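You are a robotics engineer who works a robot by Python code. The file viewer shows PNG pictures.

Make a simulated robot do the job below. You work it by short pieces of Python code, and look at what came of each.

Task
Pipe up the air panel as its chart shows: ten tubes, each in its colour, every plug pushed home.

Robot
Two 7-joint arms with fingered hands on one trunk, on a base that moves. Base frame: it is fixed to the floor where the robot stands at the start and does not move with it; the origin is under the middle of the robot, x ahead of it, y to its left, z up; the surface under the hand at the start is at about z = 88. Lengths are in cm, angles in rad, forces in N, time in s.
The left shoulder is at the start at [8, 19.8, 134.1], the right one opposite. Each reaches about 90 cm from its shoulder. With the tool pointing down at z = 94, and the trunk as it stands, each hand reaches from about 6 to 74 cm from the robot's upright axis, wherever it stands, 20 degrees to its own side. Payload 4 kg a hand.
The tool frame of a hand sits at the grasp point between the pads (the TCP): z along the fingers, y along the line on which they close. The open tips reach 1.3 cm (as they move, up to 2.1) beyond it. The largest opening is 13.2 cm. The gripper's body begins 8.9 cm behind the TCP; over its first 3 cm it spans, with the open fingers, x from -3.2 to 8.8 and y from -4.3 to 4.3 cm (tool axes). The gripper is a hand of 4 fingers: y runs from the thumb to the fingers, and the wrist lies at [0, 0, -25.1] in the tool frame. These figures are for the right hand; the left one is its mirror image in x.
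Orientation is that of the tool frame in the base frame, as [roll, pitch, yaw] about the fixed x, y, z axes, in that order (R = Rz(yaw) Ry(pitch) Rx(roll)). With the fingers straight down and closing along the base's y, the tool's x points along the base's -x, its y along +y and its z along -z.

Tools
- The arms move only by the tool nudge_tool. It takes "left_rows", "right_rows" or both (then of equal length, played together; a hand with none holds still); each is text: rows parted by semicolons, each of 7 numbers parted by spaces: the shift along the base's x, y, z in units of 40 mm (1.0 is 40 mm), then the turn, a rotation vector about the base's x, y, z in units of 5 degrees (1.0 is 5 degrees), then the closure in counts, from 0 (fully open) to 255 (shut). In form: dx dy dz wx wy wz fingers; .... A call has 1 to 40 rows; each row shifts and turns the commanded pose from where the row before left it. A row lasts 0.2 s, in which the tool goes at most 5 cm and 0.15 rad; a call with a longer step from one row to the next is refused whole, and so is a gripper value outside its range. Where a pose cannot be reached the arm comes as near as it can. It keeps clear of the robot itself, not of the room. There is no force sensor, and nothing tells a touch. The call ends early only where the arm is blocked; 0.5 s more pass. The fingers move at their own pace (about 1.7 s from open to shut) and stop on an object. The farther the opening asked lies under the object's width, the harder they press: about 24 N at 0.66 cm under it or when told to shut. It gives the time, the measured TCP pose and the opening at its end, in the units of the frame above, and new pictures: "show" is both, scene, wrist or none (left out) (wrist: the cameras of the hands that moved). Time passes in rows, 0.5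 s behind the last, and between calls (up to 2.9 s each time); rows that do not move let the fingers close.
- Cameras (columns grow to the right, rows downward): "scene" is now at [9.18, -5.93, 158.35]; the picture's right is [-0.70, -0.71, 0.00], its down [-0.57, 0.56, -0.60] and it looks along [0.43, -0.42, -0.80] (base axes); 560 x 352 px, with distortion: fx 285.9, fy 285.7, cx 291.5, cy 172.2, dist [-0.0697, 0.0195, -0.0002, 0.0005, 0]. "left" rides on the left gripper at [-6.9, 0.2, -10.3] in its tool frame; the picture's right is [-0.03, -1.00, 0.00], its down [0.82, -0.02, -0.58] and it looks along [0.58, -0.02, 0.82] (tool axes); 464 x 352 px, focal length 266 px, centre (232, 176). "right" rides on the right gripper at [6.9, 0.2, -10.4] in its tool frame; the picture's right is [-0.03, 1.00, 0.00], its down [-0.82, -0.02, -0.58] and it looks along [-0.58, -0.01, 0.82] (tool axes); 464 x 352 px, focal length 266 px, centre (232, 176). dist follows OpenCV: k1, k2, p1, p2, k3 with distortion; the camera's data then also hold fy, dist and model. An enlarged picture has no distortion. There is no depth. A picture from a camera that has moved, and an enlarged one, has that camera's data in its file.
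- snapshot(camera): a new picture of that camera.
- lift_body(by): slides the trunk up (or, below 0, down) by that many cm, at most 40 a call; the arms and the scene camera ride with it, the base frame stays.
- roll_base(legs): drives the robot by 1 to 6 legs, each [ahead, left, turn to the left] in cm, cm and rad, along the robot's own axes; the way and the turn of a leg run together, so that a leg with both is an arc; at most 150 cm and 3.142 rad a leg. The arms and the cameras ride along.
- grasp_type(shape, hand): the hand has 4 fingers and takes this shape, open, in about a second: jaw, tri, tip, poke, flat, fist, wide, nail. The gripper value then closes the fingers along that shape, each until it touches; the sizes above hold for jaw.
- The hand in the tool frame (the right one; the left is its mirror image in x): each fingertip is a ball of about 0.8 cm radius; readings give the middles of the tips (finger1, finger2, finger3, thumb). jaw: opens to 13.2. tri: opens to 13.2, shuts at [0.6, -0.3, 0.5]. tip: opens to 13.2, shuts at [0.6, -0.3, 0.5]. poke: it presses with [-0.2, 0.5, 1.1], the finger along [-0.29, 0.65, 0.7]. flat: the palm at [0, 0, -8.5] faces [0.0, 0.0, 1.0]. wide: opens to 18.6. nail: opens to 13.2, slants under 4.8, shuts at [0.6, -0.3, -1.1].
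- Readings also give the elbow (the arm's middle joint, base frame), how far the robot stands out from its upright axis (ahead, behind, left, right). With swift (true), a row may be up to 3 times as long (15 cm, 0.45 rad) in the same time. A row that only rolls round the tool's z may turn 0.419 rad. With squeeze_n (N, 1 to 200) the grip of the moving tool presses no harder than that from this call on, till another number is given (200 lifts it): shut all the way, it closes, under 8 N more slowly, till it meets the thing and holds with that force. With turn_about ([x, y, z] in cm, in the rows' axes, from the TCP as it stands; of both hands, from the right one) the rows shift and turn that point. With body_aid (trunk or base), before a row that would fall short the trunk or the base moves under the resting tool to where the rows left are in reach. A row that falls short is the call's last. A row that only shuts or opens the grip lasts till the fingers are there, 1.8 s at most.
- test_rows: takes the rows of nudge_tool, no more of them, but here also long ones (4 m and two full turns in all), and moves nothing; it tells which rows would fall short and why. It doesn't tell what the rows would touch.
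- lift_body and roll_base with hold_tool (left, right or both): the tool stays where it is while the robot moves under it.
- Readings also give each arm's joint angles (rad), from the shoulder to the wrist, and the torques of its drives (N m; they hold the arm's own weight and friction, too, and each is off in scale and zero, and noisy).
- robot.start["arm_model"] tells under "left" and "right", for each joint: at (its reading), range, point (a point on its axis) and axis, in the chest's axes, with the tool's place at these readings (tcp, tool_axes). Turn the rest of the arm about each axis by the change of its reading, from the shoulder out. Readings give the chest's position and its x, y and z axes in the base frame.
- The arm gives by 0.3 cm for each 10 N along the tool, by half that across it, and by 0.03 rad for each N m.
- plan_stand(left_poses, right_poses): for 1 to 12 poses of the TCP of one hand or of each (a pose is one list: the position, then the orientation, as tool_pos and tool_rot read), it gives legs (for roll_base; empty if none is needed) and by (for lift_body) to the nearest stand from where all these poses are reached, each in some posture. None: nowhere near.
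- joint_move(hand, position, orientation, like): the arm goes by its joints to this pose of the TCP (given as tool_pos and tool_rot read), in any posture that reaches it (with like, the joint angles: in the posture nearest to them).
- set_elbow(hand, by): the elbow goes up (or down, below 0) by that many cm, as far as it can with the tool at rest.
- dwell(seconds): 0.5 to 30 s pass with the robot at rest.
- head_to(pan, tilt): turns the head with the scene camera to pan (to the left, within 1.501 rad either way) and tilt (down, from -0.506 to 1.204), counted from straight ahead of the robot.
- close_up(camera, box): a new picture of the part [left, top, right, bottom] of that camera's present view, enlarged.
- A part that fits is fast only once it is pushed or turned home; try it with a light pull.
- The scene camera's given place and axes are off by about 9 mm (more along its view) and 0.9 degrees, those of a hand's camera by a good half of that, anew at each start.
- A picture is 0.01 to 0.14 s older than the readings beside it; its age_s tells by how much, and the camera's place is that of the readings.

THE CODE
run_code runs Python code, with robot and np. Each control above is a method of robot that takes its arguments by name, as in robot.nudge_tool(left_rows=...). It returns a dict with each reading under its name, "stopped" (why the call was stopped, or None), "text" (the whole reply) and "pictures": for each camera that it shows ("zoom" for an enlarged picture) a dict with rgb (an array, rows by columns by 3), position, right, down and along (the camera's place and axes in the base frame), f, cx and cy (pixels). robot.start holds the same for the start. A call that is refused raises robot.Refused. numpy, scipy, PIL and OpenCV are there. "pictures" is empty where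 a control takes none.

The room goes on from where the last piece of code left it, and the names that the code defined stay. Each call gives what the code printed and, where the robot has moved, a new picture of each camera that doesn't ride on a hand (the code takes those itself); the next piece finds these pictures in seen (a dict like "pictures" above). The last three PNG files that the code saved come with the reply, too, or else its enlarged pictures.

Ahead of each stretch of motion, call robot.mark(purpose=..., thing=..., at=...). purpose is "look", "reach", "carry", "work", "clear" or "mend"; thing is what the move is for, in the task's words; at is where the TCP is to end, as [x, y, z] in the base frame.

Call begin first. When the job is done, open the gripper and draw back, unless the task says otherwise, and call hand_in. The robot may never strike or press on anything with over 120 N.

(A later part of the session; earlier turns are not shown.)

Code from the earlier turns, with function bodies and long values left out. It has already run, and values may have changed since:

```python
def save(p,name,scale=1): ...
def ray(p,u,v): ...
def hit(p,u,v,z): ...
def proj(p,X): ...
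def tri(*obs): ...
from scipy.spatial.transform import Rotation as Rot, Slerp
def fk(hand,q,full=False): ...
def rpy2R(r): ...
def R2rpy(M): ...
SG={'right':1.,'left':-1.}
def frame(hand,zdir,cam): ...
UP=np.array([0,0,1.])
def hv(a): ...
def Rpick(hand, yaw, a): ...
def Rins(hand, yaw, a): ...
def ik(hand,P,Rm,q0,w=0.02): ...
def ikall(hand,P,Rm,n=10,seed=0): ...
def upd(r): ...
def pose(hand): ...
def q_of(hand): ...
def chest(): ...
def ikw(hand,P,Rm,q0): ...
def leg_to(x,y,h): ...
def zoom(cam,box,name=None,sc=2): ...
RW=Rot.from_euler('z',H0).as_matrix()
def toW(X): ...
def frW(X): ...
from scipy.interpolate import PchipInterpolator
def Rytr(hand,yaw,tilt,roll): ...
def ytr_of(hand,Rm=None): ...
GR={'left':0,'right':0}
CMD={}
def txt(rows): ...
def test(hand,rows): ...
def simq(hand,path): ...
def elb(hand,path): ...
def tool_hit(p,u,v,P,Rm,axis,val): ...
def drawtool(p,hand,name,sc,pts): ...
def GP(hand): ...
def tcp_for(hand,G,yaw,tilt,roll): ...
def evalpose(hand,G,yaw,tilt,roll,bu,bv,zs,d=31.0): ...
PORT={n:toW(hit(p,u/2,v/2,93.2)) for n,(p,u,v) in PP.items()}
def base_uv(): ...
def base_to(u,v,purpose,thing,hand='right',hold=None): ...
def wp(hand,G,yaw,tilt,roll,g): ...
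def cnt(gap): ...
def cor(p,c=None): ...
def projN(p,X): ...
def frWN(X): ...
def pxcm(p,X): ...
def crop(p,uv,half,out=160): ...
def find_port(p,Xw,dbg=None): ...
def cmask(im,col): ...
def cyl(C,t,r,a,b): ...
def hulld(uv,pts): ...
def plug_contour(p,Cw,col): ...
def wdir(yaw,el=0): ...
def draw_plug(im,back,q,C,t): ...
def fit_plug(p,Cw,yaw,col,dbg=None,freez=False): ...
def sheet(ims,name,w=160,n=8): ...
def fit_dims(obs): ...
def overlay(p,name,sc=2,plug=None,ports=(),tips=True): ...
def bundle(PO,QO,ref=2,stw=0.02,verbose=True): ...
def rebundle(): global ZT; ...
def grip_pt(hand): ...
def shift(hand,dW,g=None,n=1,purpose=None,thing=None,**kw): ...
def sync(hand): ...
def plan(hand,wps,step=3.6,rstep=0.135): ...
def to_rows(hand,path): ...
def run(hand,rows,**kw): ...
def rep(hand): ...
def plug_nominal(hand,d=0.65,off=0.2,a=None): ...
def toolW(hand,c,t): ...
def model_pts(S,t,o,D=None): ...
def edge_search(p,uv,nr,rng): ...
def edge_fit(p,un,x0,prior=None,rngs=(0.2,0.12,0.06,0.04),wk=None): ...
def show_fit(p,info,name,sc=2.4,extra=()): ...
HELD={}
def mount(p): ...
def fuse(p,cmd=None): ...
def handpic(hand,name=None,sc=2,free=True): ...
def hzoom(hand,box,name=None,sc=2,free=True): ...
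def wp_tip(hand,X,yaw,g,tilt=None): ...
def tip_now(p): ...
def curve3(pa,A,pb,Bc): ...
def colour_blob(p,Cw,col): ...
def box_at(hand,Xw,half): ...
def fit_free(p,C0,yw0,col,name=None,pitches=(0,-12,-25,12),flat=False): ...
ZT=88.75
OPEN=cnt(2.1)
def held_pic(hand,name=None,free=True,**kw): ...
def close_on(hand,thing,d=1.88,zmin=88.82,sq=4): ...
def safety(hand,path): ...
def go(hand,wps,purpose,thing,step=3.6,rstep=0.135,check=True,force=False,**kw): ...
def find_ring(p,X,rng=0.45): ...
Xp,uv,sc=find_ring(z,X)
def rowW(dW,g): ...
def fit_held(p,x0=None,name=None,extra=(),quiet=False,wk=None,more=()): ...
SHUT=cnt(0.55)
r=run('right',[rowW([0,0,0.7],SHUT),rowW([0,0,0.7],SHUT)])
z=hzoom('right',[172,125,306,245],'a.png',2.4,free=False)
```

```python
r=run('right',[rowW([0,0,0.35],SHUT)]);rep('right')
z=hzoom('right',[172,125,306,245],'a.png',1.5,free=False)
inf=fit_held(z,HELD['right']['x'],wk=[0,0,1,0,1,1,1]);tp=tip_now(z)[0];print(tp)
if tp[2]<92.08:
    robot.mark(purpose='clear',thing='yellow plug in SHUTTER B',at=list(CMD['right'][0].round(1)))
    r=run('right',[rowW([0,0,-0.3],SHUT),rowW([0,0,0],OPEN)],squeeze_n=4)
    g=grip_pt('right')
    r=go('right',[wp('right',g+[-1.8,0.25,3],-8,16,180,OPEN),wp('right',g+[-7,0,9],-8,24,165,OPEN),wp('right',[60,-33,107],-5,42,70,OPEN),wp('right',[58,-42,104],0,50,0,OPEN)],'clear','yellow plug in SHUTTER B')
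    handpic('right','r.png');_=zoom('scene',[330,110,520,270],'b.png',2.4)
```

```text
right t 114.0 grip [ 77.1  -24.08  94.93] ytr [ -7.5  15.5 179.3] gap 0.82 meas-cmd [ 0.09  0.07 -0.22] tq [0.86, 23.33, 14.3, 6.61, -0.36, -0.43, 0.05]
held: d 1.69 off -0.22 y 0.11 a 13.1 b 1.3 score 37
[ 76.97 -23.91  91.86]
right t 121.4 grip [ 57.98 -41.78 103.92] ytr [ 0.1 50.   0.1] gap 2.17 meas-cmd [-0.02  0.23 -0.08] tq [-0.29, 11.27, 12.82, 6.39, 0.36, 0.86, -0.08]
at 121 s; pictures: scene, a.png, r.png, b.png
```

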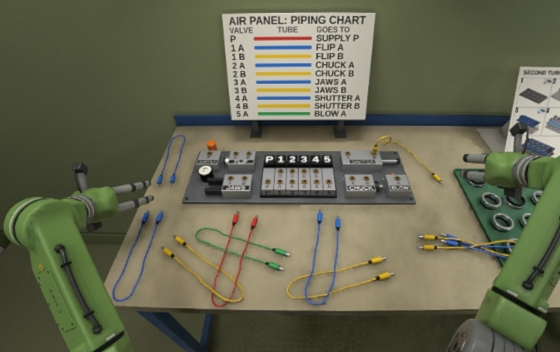

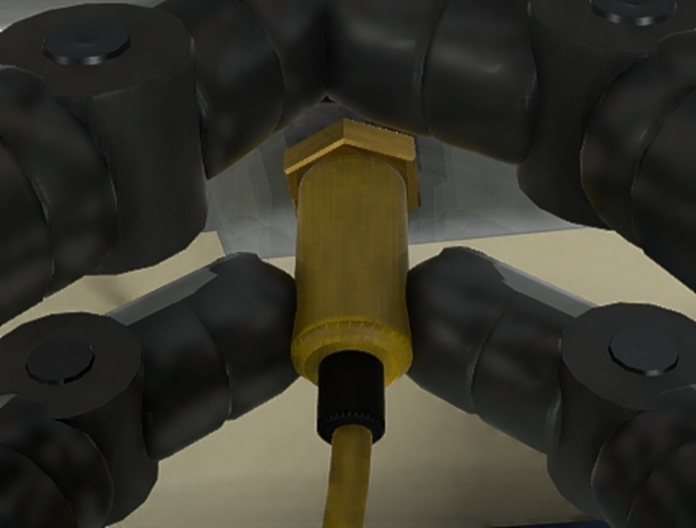

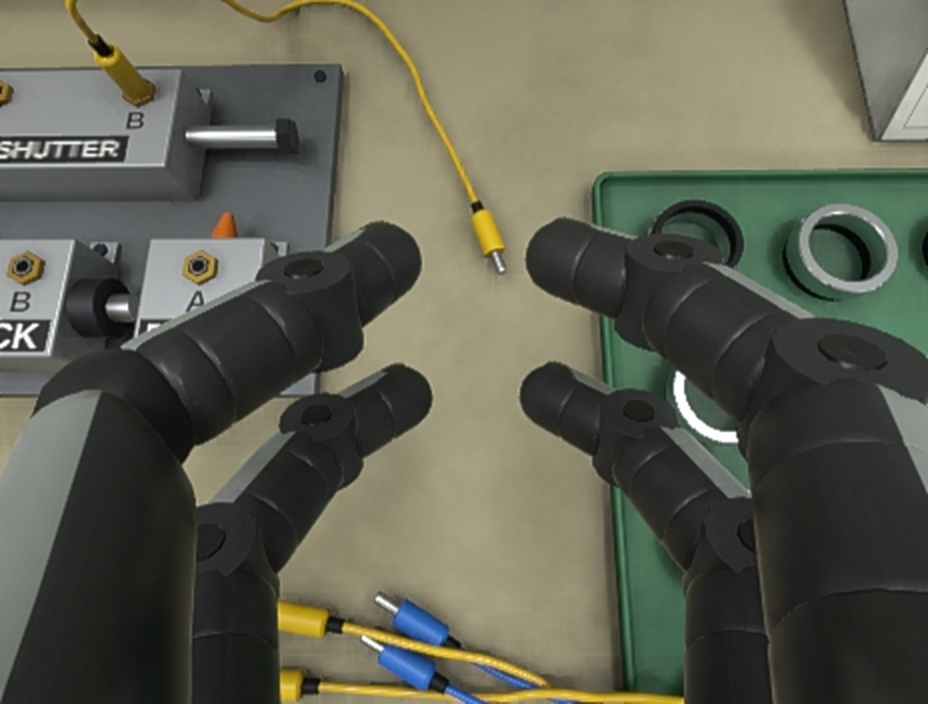

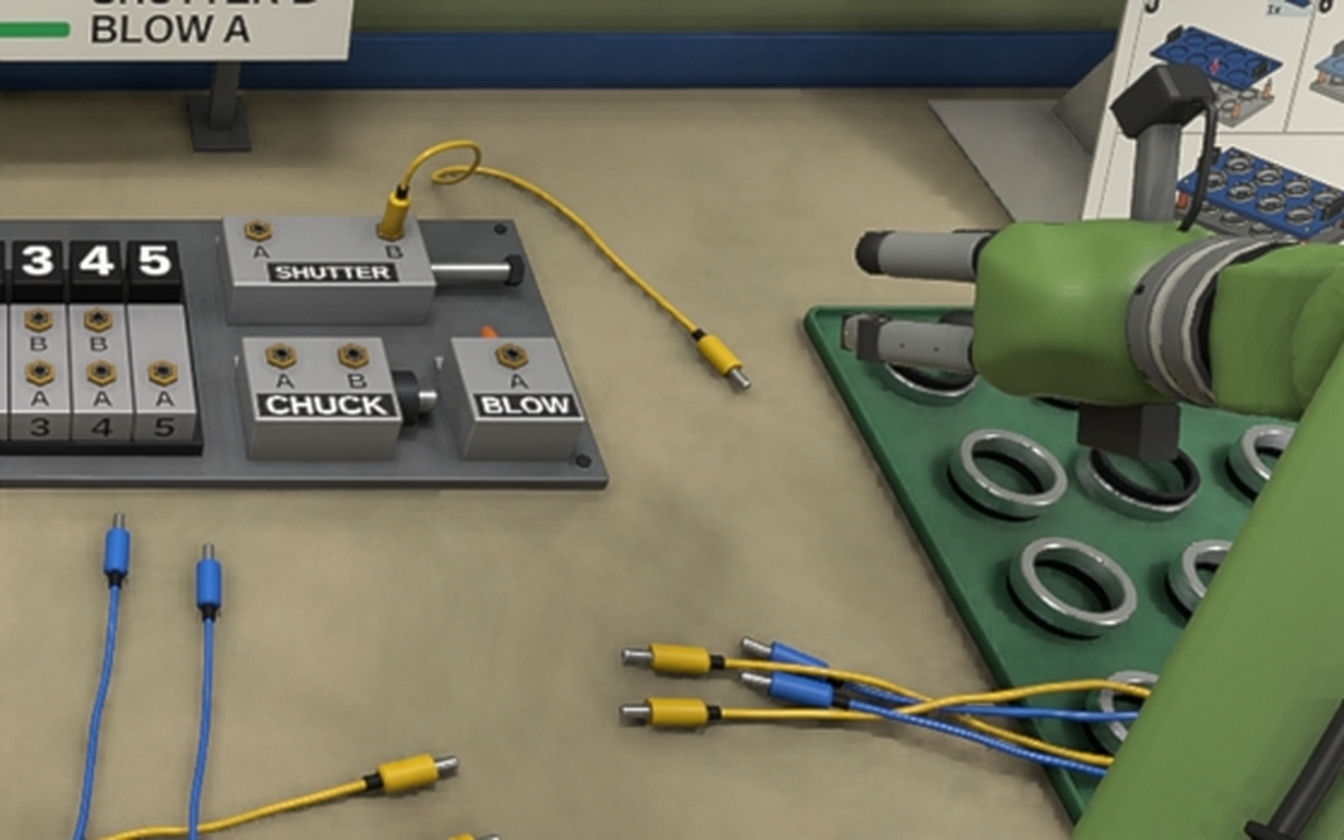

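```python
DONE={'SB':'y'}
CMDY={}
def plan(hand,wps,step=3.6,rstep=0.135):
    P0,R0=CMD[hand];y0=ytr_of(hand,R0)
    if hand in CMDY and Rot.from_matrix(Rytr(hand,*CMDY[hand])@R0.T).magnitude()<0.035: y0=np.array(CMDY[hand])
    K=np.array([np.r_[toW(P0),y0,GR[hand]]]+[list(w) for w in wps],float)
    def PR(k): return frW(k[:3]),Rytr(hand,*k[3:6])
    def cost(a,b):
        (p,r),(p2,r2)=PR(a),PR(b)
        return max(np.linalg.norm(p2-p)/step,Rot.from_matrix(r2@r.T).magnitude()/rstep)
    seg=[max(0.3,sum(cost(a+(b-a)*i/8,a+(b-a)*(i+1)/8) for i in range(8))) for a,b in zip(K[:-1],K[1:])]
    t=np.r_[0,np.cumsum(seg)];f=PchipInterpolator(t,K,axis=0)
    tt=np.linspace(0,t[-1],160);kk=f(tt);prs=[PR(k) for k in kk]
    dp=np.linalg.norm(np.diff([p for p,_ in prs],axis=0),axis=1)/step;Rs=Rot.from_matrix(np.array([r for _,r in prs]));dr=(Rs[1:]*Rs[:-1].inv()).magnitude()/rstep
    c=np.r_[0,np.cumsum(np.maximum(dp,dr)+1e-6)];n=max(1,int(np.ceil(c[-1])));fr=np.arange(1,n+1)/n
    if n>3: fr=np.r_[0.45/n,np.linspace(1.35/n,1-1.2/n,n-1),1-0.4/n,1.0]
    ks=f(np.interp(fr*c[-1],c,tt));ks[-1]=K[-1]
    g=[K[-1][6] if abs(K[:,6]-K[-1][6]).max()<1 else K[1:][np.searchsorted(t[1:],x-1e-9).clip(0,len(K)-2)][6] for x in np.interp(fr*c[-1],c,tt)]
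    return [(*PR(k),gg) for k,gg in zip(ks,g)]
def go(hand,wps,purpose,thing,step=3.6,rstep=0.135,check=True,force=False,dry=False,**kw):
    path=plan(hand,wps,step,rstep);rows=to_rows(hand,path);s_=safety(hand,path)
    bad=(s_[:,1]<2.5)|((np.hypot(s_[:,2],s_[:,3])<22.3)&(s_[:,2]<17))
    if dry or ((bad.any() or s_[:,0].max()>63.5 or s_[:,5].max()>117) and not force): print('rows',len(rows),'D,out,ex,ey,ez,bend\n',np.r_[s_[::max(1,len(s_)//8)],s_[-1:]].round(0));return None
    if check:
        t=test(hand,rows)
        if not t.startswith('every row is in reach'): print('TEST:',t);return None
    robot.mark(purpose=purpose,thing=thing,at=[round(float(x),1) for x in path[-1][0]])
    r=run(hand,rows,**kw);CMDY[hand]=list(wps[-1][3:6]);rep(hand);return r
def base_move(u,v,purpose,thing,hand='right',hold=None):
    r=base_to(u,v,purpose,thing,hand,hold);sync('left');sync('right');return r
zz=hzoom('right',box_at('right',[71,-42,ZT],4));o=fit_plug(zz,np.array([71,-42,ZT]),200,'y');print(o)
Ct,ywt=o[0],o[1]
r=base_move(9,2,'reach','stand for the yellow plug in the lane')
def wp_top(hand,G,dirn,g,tilt=-3):
    """hand upright, camera side towards the plug's tip (dirn, deg); tilt>0 leans the hand towards the tail"""
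    roll=(dirn*SG[hand]+90)%360-90
    if 60<roll<120: yaw=-90*SG[hand]*np.sign(1);return None
    return wp(hand,G,0,tilt if roll>90 else -tilt,roll,g)
G=Ct-0.65*wdir(ywt);G[2]=89.0
r=go('right',[wp('right',[69,-42,99],0,20,110,OPEN),wp('right',G+[0,0,3],0,-3,ywt,OPEN)],'reach','yellow tube, second plug')
z=hzoom('right',[150,110,330,250],'a.png',2.2)
```

```text
(array([ 70.18, -42.77,  88.75]), np.float64(198.12772398253026), np.float64(-0.036688596033314244), np.float64(0.009537686499424698))
base [  8.96   2.05 125.23] [13.23, -25.4, -0.421]
right t 129.3 grip [ 70.64 -42.6   91.98] ytr [175.1   3.2  22.9] gap 2.17 meas-cmd [-0.16 -0.03 -0.02] tq [0.23, 21.74, 12.43, 5.82, -0.08, 0.04, -0.04]
at 129 s; pictures: scene, a.png
```

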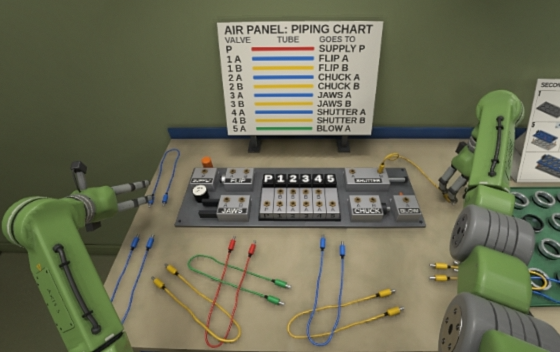

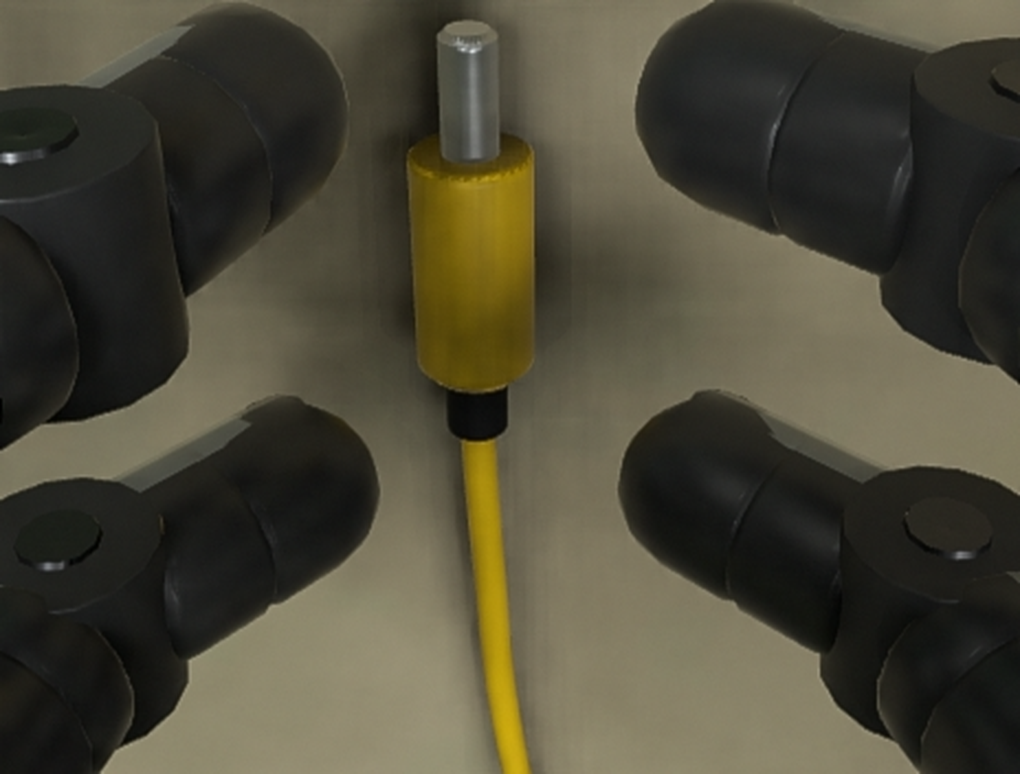

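```python
o=fit_plug(z,Ct,ywt,'y');print(o);Ct,ywt=o[0],o[1]
G=Ct-0.6*wdir(ywt);G[2]=88.97
r=go('right',[wp('right',G,0,-3,ywt,OPEN)],'reach','yellow tube, second plug',step=1.2)
r=run('right',[rowW([0,0,0],SHUT)],squeeze_n=4);rep('right');print(r['right_fingertips'])
G2=np.array([68,-41.2,88.95])
r=go('right',[wp('right',G+[0,0,1.5],0,-3,ywt-10,SHUT),wp('right',[69,-41.5,91],0,0,90,SHUT),wp('right',G2+[0,0,1.0],0,3,8,SHUT),wp('right',G2,0,4,0,SHUT)],'carry','yellow tube, second plug (turn it round)')
z=hzoom('right',[150,110,330,250],'b.png',1.6)
```

```text
(array([ 70.33, -42.78,  88.75]), np.float64(197.80156703186327), np.float64(-0.04246696628569475), np.float64(0.013437402620114927))
right t 130.3 grip [ 70.81 -42.53  88.96] ytr [176.6   3.1  21.4] gap 2.14 meas-cmd [-0.09  0.06 -0.01] tq [-1.31, 20.46, 11.95, 5.94, -0.13, -0.03, -0.06]
right t 131.4 grip [ 70.71 -42.66  88.84] ytr [176.6   3.1  21.4] gap 0.91 meas-cmd [-0.2  -0.08 -0.13] tq [-0.11, 21.1, 12.57, 5.56, 0.03, -0.06, 0.05]
[[1.8, 0.84, 0.28], [-1.8, 1.2, 0.5], [-1.79, -1.2, 0.41], [1.79, -0.8, 0.23]]
right t 137.4 grip [ 67.75 -41.19  89.01] ytr [ 0.3  3.7 -0.5] gap 0.85 meas-cmd [-0.25  0.    0.05] tq [-0.62, 19.54, 12.35, 6.0, 0.02, 0.23, -0.01]
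at 138 s; pictures: scene, b.png
```

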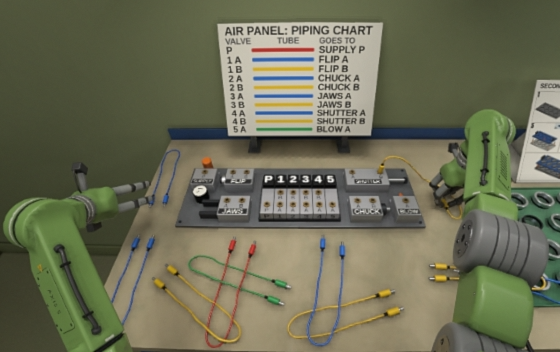

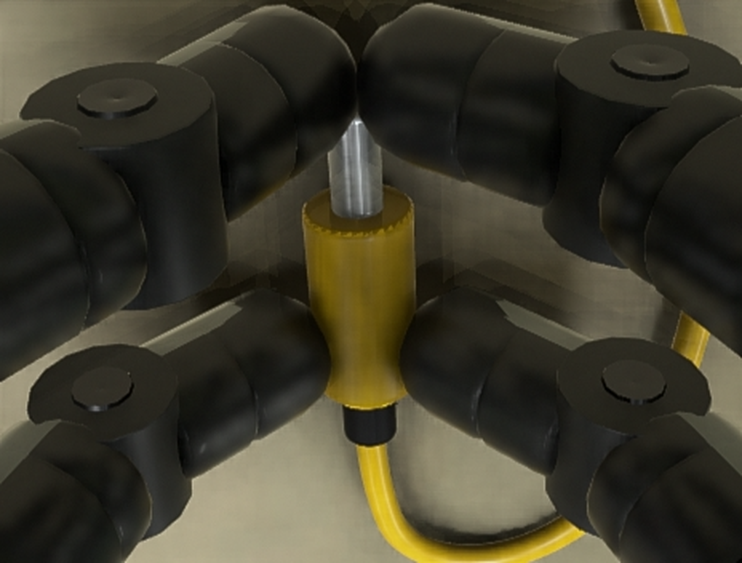

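```python
r=go('right',[wp('right',G2+[0,0,0.02],0,35,0,SHUT),wp('right',G2+[0,0,-0.08],0,74,0,SHUT)],'work','yellow tube, second plug (swivel it in the pinch)',rstep=0.11,squeeze_n=2.5)
if r:
    z=hzoom('right',[172,115,306,235]);fit_held(z,[1.9,0.2,0,25/30,0],'a.png');print(r['right_fingertips'])
```

```text
right t 140.8 grip [ 67.68 -41.3   88.97] ytr [-0.2 73.9  0.1] gap 0.55 meas-cmd [-0.31 -0.09  0.1 ] tq [0.57, 7.52, 10.6, 5.92, 0.38, 0.3, 0.04]
held: d 2.17 off 0.65 y 0.01 a 17.5 b -3.5 score 54
[[1.85, 1.09, 0.5], [-1.81, 1.07, 0.46], [-1.76, -1.01, 0.65], [1.77, -0.97, 0.54]]
at 141 s; pictures: scene, a.png
```

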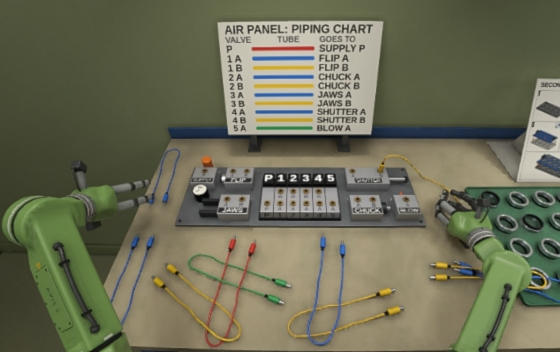

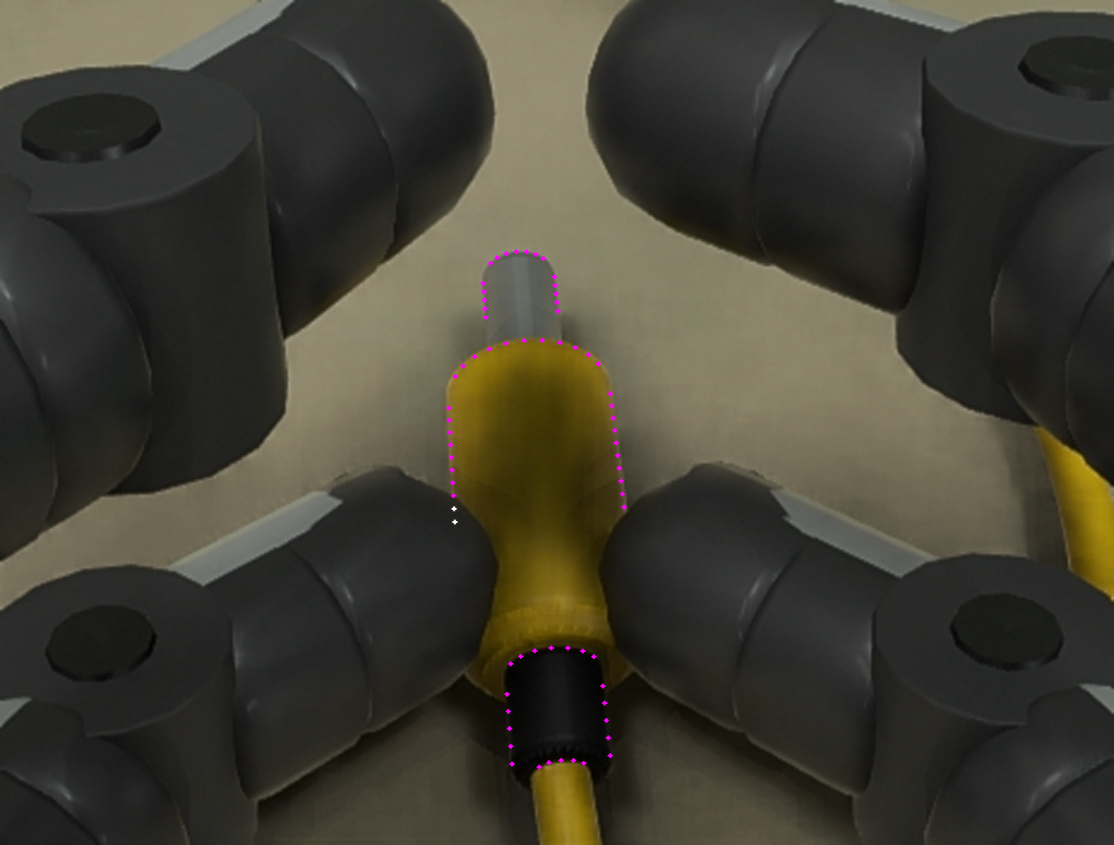

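```python
SHUT=cnt(0.8)
robot.mark(purpose='mend',thing='yellow tube, second plug (pinch anew)',at=list((CMD['right'][0]-[0,0,0.2]).round(1)))
r=run('right',[rowW([0,0,0],OPEN)],squeeze_n=4);rep('right')
z=hzoom('right',[172,115,306,235]);fit_held(z,[2.1,0.4,0,17/30,0],'b.png')
r=run('right',[rowW([0.2,0,-0.25],OPEN)]);rep('right');print(r['right_fingertips'])
z=hzoom('right',[172,115,306,235],free=False);fit_held(z,HELD['right']['x'],'a.png')
```

```text
right t 141.5 grip [ 67.89 -41.23  88.83] ytr [-0.1 73.8  0.1] gap 2.19 meas-cmd [-0.1  -0.03 -0.04] tq [-0.01, 8.75, 11.89, 6.7, 0.73, 0.6, 0.02]
held: d 2.46 off 0.34 y 0.01 a -0.5 b -1.1 score 12
right t 142.2 grip [ 68.04 -41.23  88.84] ytr [-0.2 73.9  0.1] gap 2.19 meas-cmd [-0.16 -0.02  0.22] tq [-0.84, 8.27, 10.57, 5.35, 0.38, 0.38, 0.0]
[[1.8, 1.93, 0.5], [-1.76, 1.9, 0.59], [-1.78, -1.92, 0.52], [1.77, -1.78, 0.55]]
held: d 3.05 off 0.80 y 0.02 a -1.7 b -2.0 score 11
at 142 s; pictures: scene, b.png, a.png
```

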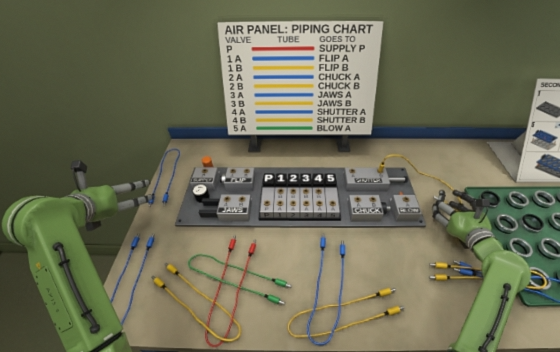

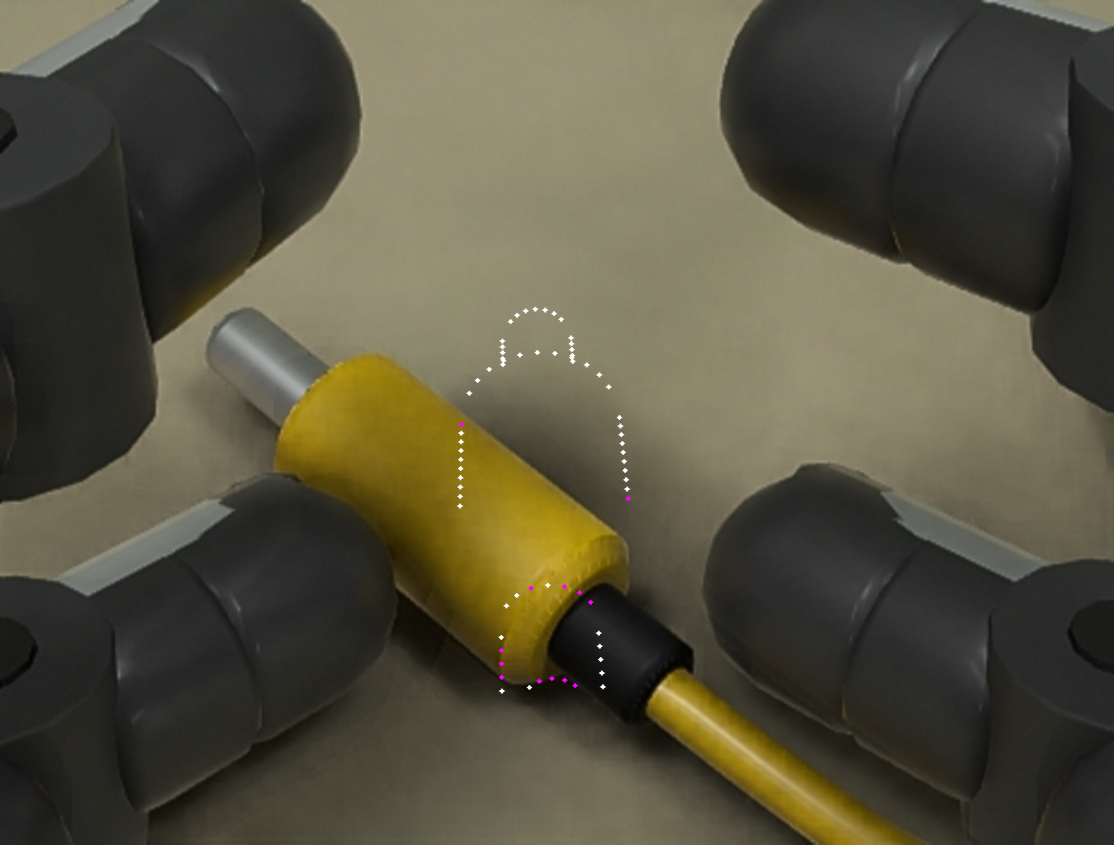

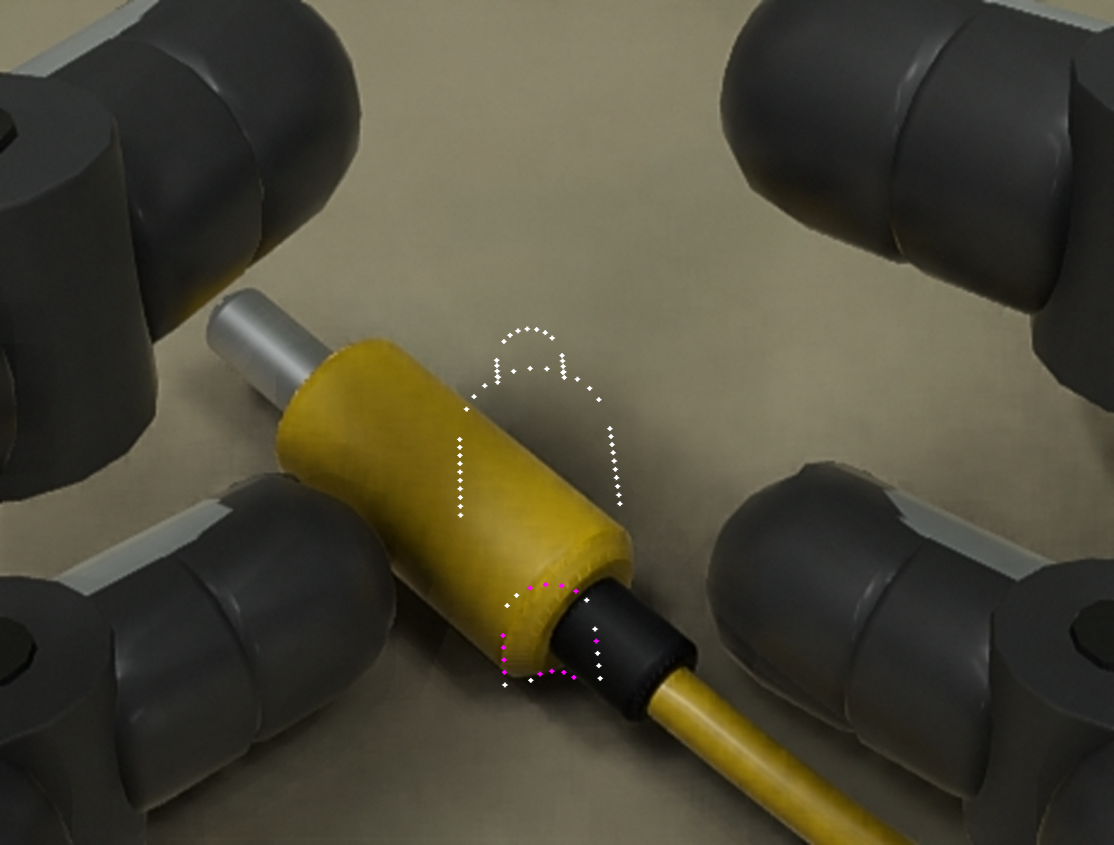

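```python
ZT=88.66
Sg,yw,pt_=fit_free(z,grip_pt('right')+[0.8,0.7,0],44,'y',pitches=(0,))
Sg,yw,pt_=fit_free(z,np.r_[Sg[:2]-1.25*wdir(yw)[:2],ZT],yw,'y',pitches=(0,),flat=True)
G=Sg-1.75*wdir(yw);G[2]=88.72
dcm=RW.T@(CMD['right'][0]-z['P']);print(dcm);G[:2]+=dcm[:2]*0.7
r=go('right',[wp('right',G,yw-11,69,0,OPEN)],'mend','yellow tube, second plug (pinch anew)',rstep=0.12,force=True)
r=run('right',[rowW([0,0,0],SHUT)],squeeze_n=4);rep('right');print(r['right_fingertips'])
z=hzoom('right',[172,115,306,235],free=False);fit_held(z,[1.8,0.15,0,21/30,0],'a.png')
```

```text
shoulder [ 69.75 -39.59  88.59] yaw 46.1 pitch 5.8 score 44/70
shoulder [ 69.65 -39.64  88.66] yaw 44.4 pitch 2.3 score 53/70
[ 0.17 -0.   -0.15]
right t 144.1 grip [ 68.33 -40.88  88.8 ] ytr [33.4 69.3 -0. ] gap 2.13 meas-cmd [-0.2  -0.02  0.08] tq [-0.76, 13.11, 11.11, 4.56, 0.14, 0.05, 0.1]
right t 145.3 grip [ 68.34 -40.84  88.78] ytr [33.5 69.   0.2] gap 1.01 meas-cmd [-0.19  0.03  0.06] tq [0.28, 13.61, 11.69, 5.37, 0.29, 0.34, -0.02]
[[1.77, 0.8, 0.32], [-1.76, 1.16, 0.41], [-1.8, -1.23, 0.56], [1.82, -1.04, 0.42]]
held: d 0.63 off -0.99 y -0.27 a 3.7 b -5.0 score 17
at 145 s; pictures: scene, a.png
```

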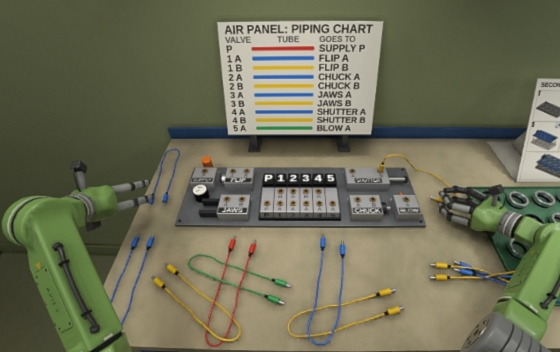

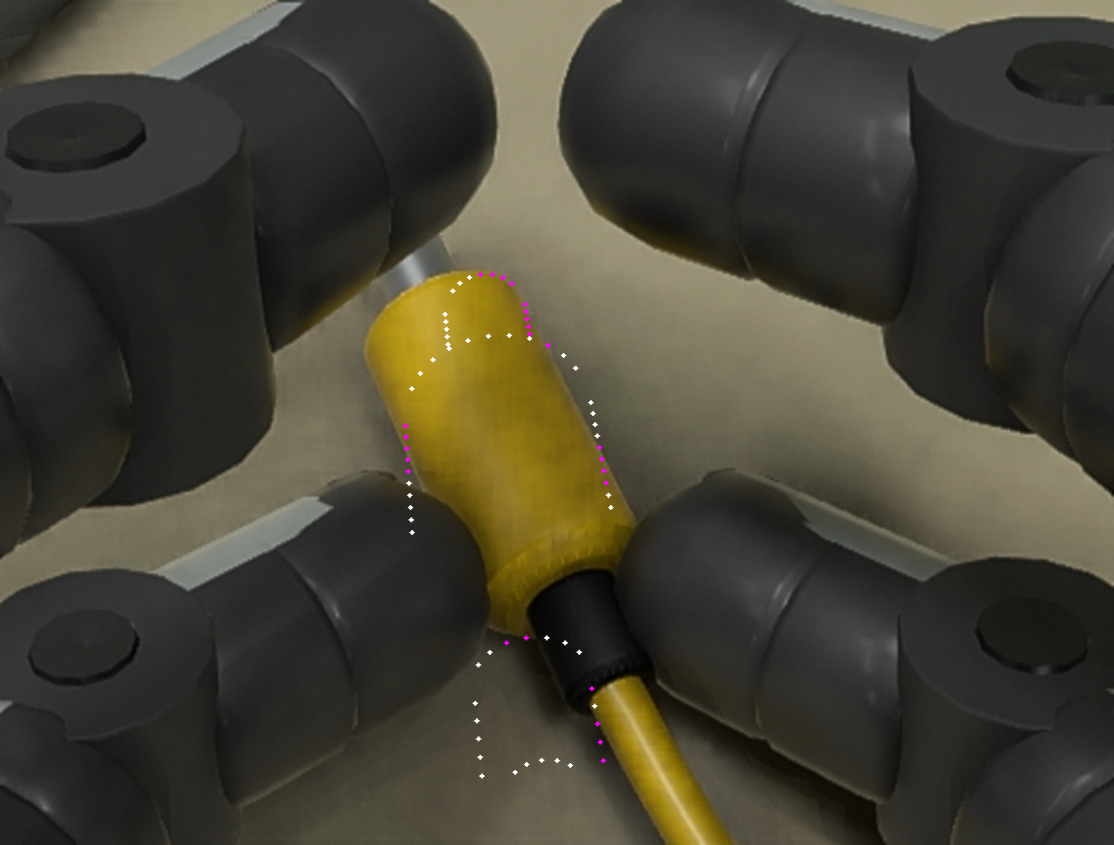

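```python
g=grip_pt('right')
r=go('right',[wp('right',g+[0,0,0.2],33,69,0,cnt(2.6)),wp('right',g+[-1,-2,4.5],42,60,0,cnt(2.6))],'mend','yellow tube, second plug (let it settle)',step=2,force=True)
r=base_move(9,-17,'mend','stand for the yellow plug in the lane',hold='right');rep('right')
p=handpic('right','r.png');_=zoom('scene',[290,120,480,280],'b.png',2.2)
```

```text
right t 146.8 grip [ 67.22 -42.8   93.16] ytr [41.8 59.6  0.1] gap 2.5 meas-cmd [-0.11  0.05 -0.12] tq [-0.32, 17.1, 12.35, 6.14, 0.78, 0.68, -0.05]
base [  8.81 -16.93 125.64] [5.77, -42.59, -0.42]
right t 151.2 grip [ 67.38 -42.55  93.23] ytr [41.6 59.6  0.2] gap 2.49 meas-cmd [0. 0. 0.] tq [-0.05, 11.22, 12.33, 6.1, 0.94, 0.65, -0.01]
at 151 s; pictures: scene, r.png, b.png
```

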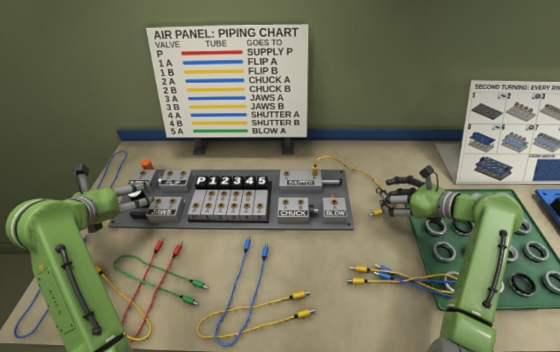

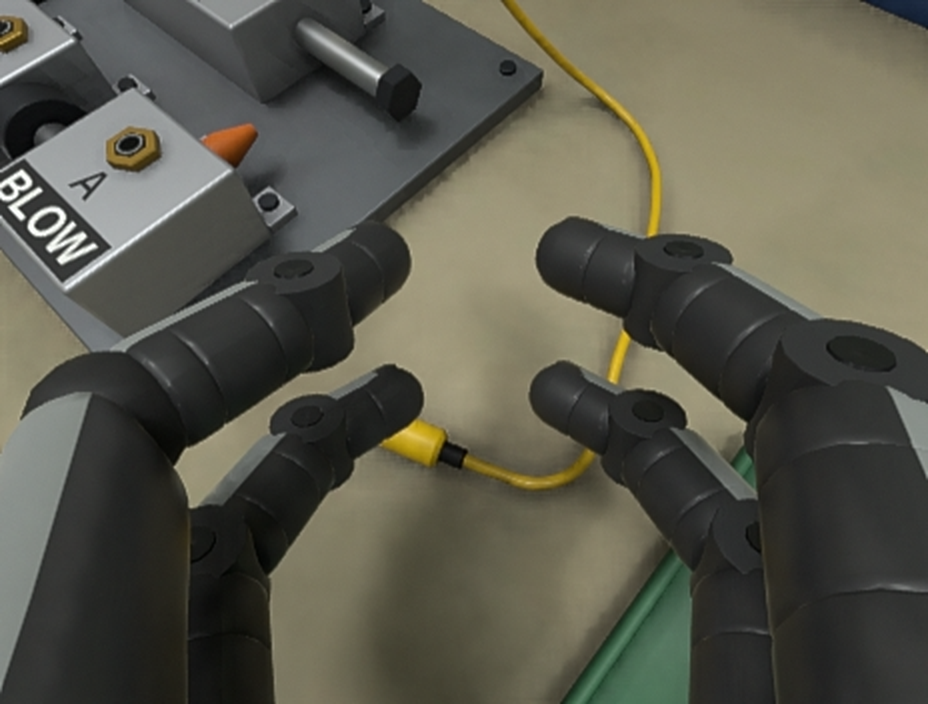

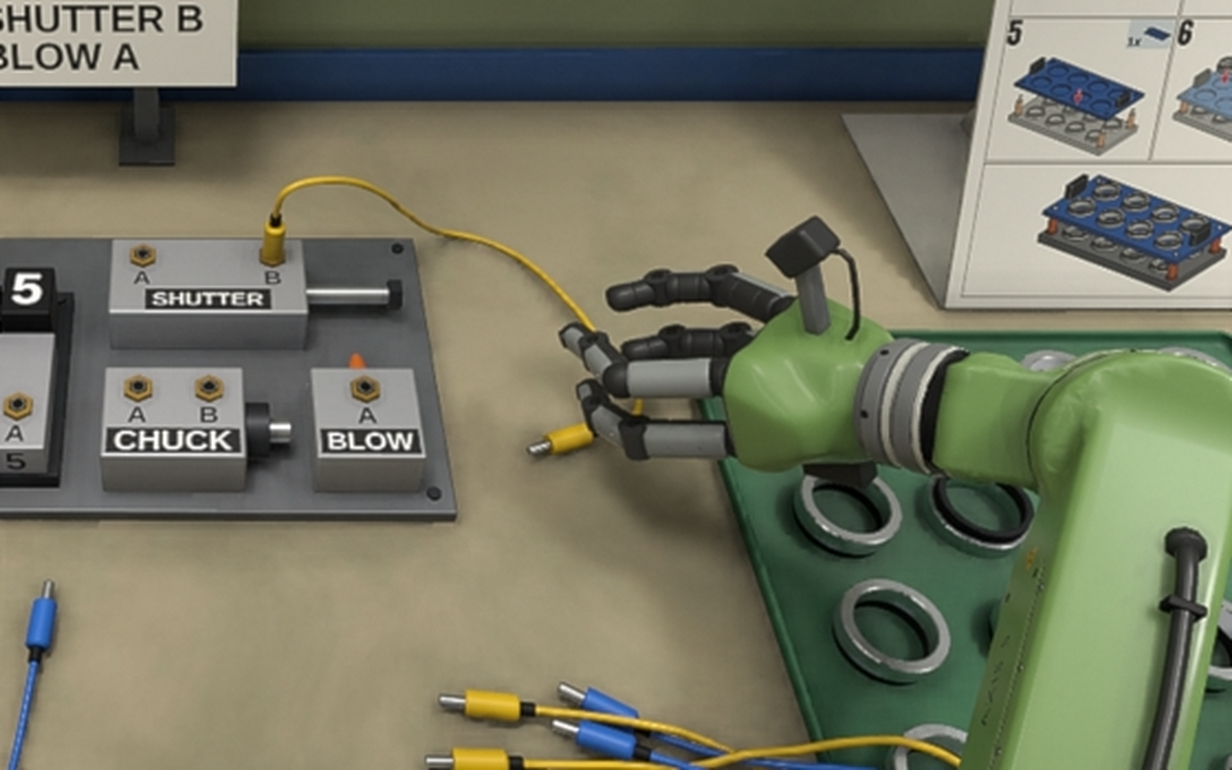

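```python
zs=_;o=fit_plug(zs,np.array([66.3,-40,ZT]),115,'y');print(o);Ct,ywt=o[0],o[1]
G=Ct-0.6*wdir(ywt);G[2]=88.85
r=go('right',[wp('right',G+[0,0,3],ywt,3,0,OPEN)],'mend','yellow tube, second plug')
z=hzoom('right',[150,110,330,250]);o=fit_plug(z,Ct,ywt,'y');print(o);Ct,ywt=o[0],o[1]
G=Ct-0.5*wdir(ywt);G[2]=88.82;G[:2]+=(RW.T@(CMD['right'][0]-z['P']))[:2]
r=go('right',[wp('right',G,ywt,3,0,OPEN)],'mend','yellow tube, second plug',step=1.2)
r=run('right',[rowW([0,0,0],SHUT)],squeeze_n=4);rep('right');print(r['right_fingertips'])
z=hzoom('right',[150,110,330,250],'a.png',1.6)
G2=np.array([61.5,-39.5,88.85])
go('right',[wp('right',G+[0,0,1.0],ywt-3,4,0,SHUT),wp('right',G2+[0,0,1.0],82,8,0,SHUT),wp('right',G2,78,14,0,SHUT),wp('right',G2,78,68,0,SHUT)],'mend','yellow tube, second plug',dry=True)
```

```text
(array([ 66.02, -40.8 ,  88.66]), np.float64(108.32351975241737), np.float64(0.005212784853301656), np.float64(0.023230706153635348))
right t 155.1 grip [ 66.04 -41.56  91.94] ytr [110.1   2.9  -1.8] gap 2.05 meas-cmd [-0.17 -0.19  0.09] tq [0.37, 16.01, 12.42, 5.78, 0.07, 0.09, -0.09]
(array([ 66.11, -40.78,  88.66]), np.float64(108.4380739072948), np.float64(-0.03516089002760277), np.float64(0.011362060303757355))
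right t 156.2 grip [ 66.26 -41.26  88.95] ytr [110.1   2.9  -1.8] gap 2.05 meas-cmd [-0.17 -0.15  0.13] tq [-0.07, 15.66, 11.98, 5.17, 0.04, 0.14, -0.02]
right t 157.3 grip [ 66.39 -41.28  88.86] ytr [111.    3.1  -2.7] gap 1.0 meas-cmd [-0.05 -0.17  0.05] tq [-0.24, 15.64, 12.54, 5.86, 0.12, 0.11, 0.04]
[[1.84, 0.73, 0.31], [-1.77, 1.21, 0.35], [-1.84, -1.17, 0.51], [1.74, -0.96, 0.29]]
rows 14 D,out,ex,ey,ez,bend
 [[ 51.  21.  29.  22. 105. 111.]
 [ 50.  21.  28.  22. 105. 112.]
 [ 48.  19.  27.  21. 103. 114.]
 [ 47.  18.  25.  21. 102. 115.]
 [ 46.  17.  25.  22. 102. 114.]
 [ 46.  16.  24.  23. 101. 112.]
 [ 47.  16.  23.  24. 101. 111.]
 [ 47.  16.  23.  25. 101. 110.]
 [ 48.  16.  22.  26. 101. 109.]
 [ 49.  16.  22.  26. 101. 108.]
 [ 51.  16.  22.  27. 101. 107.]
 [ 52.  16.  22.  28. 101. 107.]
 [ 53.  17.  22.  28. 102. 107.]
 [ 54.  17.  22.  29. 102. 107.]
 [ 54.  17.  22.  29. 102. 107.]]
at 157 s; pictures: scene, a.png
```

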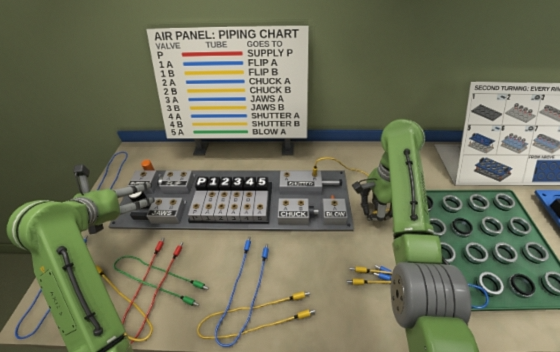

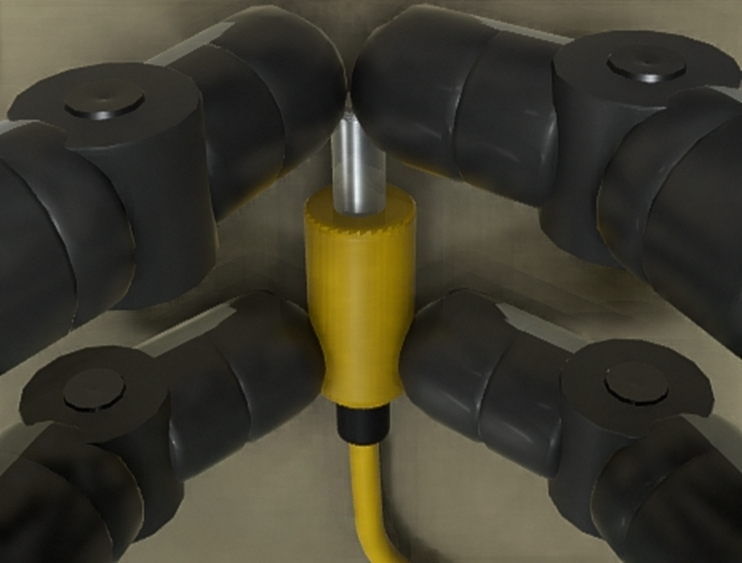

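```python
r=go('right',[wp('right',G+[0,0,1.0],ywt-3,4,0,SHUT),wp('right',G2+[0,0,1.0],84,6,0,SHUT),wp('right',G2,82,8,0,SHUT)],'mend','yellow tube, second plug',step=2)
r=go('right',[wp('right',G2+[0,0,-0.1],82,68,0,SHUT)],'work','yellow tube, second plug (swivel it in the pinch)',rstep=0.12,squeeze_n=1)
z=hzoom('right',[172,115,306,235],free=False);fit_held(z,[1.9,0.2,0,25/30,0],'a.png');print(r['right_fingertips'])
```

```text
right t 158.9 grip [ 61.32 -39.72  89.03] ytr [84.   7.9 -1.9] gap 0.99 meas-cmd [-0.17 -0.22  0.17] tq [0.34, 12.9, 12.91, 6.0, 0.22, 0.23, -0.01]
right t 161.6 grip [ 61.42 -39.79  88.87] ytr [82.1 68.1  0.2] gap 0.79 meas-cmd [-0.09 -0.3   0.12] tq [-0.76, 14.25, 11.38, 4.99, 0.55, 0.4, 0.01]
held: d 2.16 off 0.37 y 0.06 a 22.5 b -1.8 score 60
[[1.78, 1.21, 0.57], [-1.85, 1.31, 0.62], [-1.8, -1.25, 0.63], [1.76, -1.18, 0.48]]
at 162 s; pictures: scene, a.png
```

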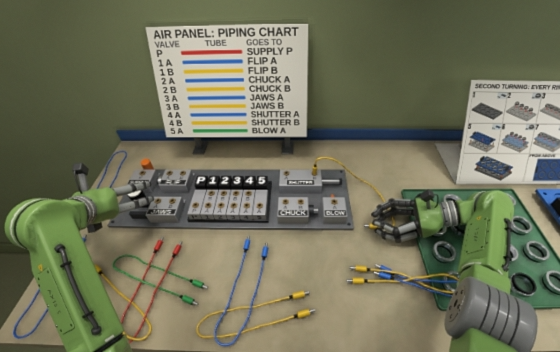

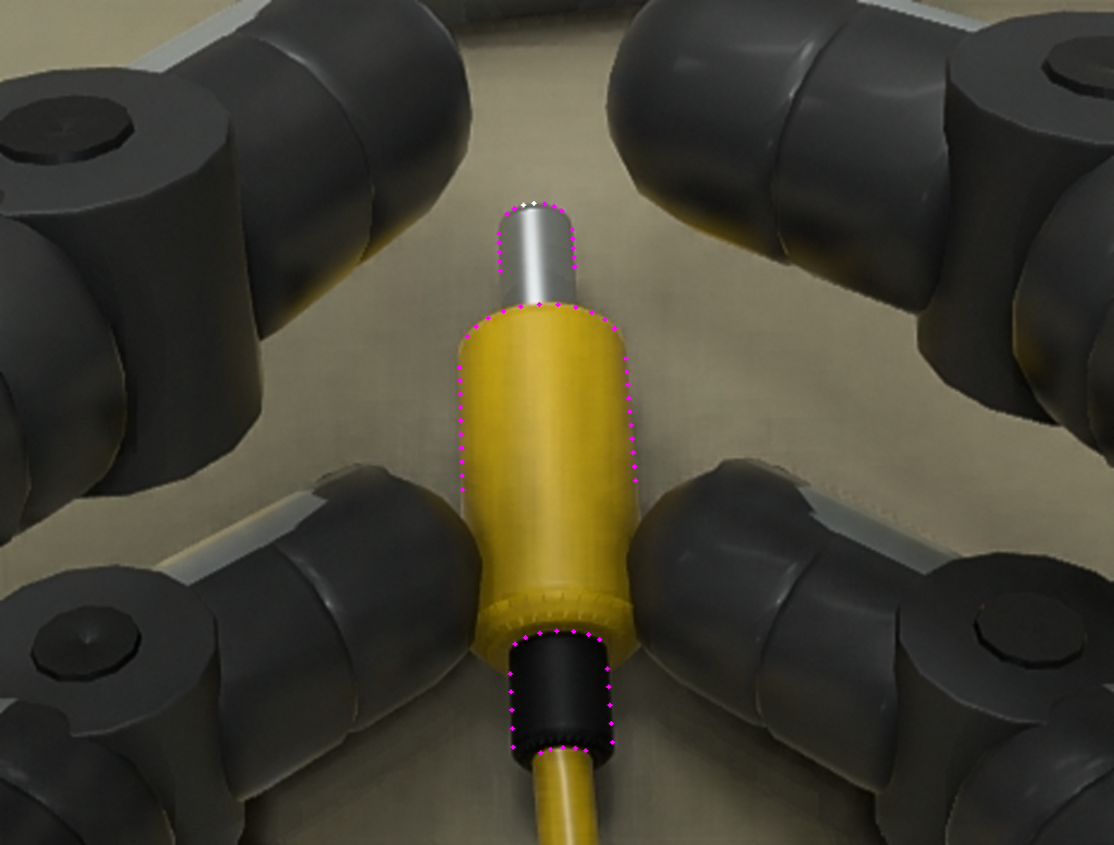

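```python
def hover_pic(hand,port,name='a.png'):
    z=hzoom(hand,[172,115,306,235]);X=PORT[port]
    inf=fit_held(z,HELD[hand]['x']);Xp,uv,sc=find_ring(z,X)
    show_fit(z,inf,name,extra=[(frWN(cyl(Xp,UP,0.385,0,0)[:48]),(0,255,0))]);tip,t=tip_now(z)
    print('port seen',Xp,'vs',X,'ring score %.1f'%sc,'tip',tip,'axis',t);return z,Xp,sc
X=PORT['4B'];g=grip_pt('right')
w=[wp('right',g+[0,0,3],82,66,0,SHUT),wp('right',[66,-35,102],55,48,60,SHUT),wp('right',[74,-22,110],20,32,135,SHUT),wp('right',[74,-9,106],3,22,175,SHUT),wp_tip('right',X+[0,0,4],0,SHUT,18),wp_tip('right',X+[0,0,1.0],0,SHUT,18)]
r=go('right',w,'carry','yellow tube plug to valve 4 B',step=3,squeeze_n=3)
z,Xp,sc=hover_pic('right','4B');_=zoom('scene',[170,90,400,260],'b.png',2)
```

```text
right t 167.3 grip [69.4  -5.69 97.64] ytr [ -1.4  17.8 181.5] gap 0.84 meas-cmd [-0.13 -0.09  0.05] tq [-0.25, 19.03, 13.25, 6.48, -0.1, 0.04, 0.02]
held: d 2.01 off 0.25 y -0.02 a 24.6 b -1.3 score 57
port seen [69.64 -5.61 93.15] vs [69.64 -5.66 93.15] ring score 2.4 tip [69.16 -5.72 94.3 ] axis [-0.12 -0.03 -0.99]
at 167 s; pictures: scene, a.png, b.png
```

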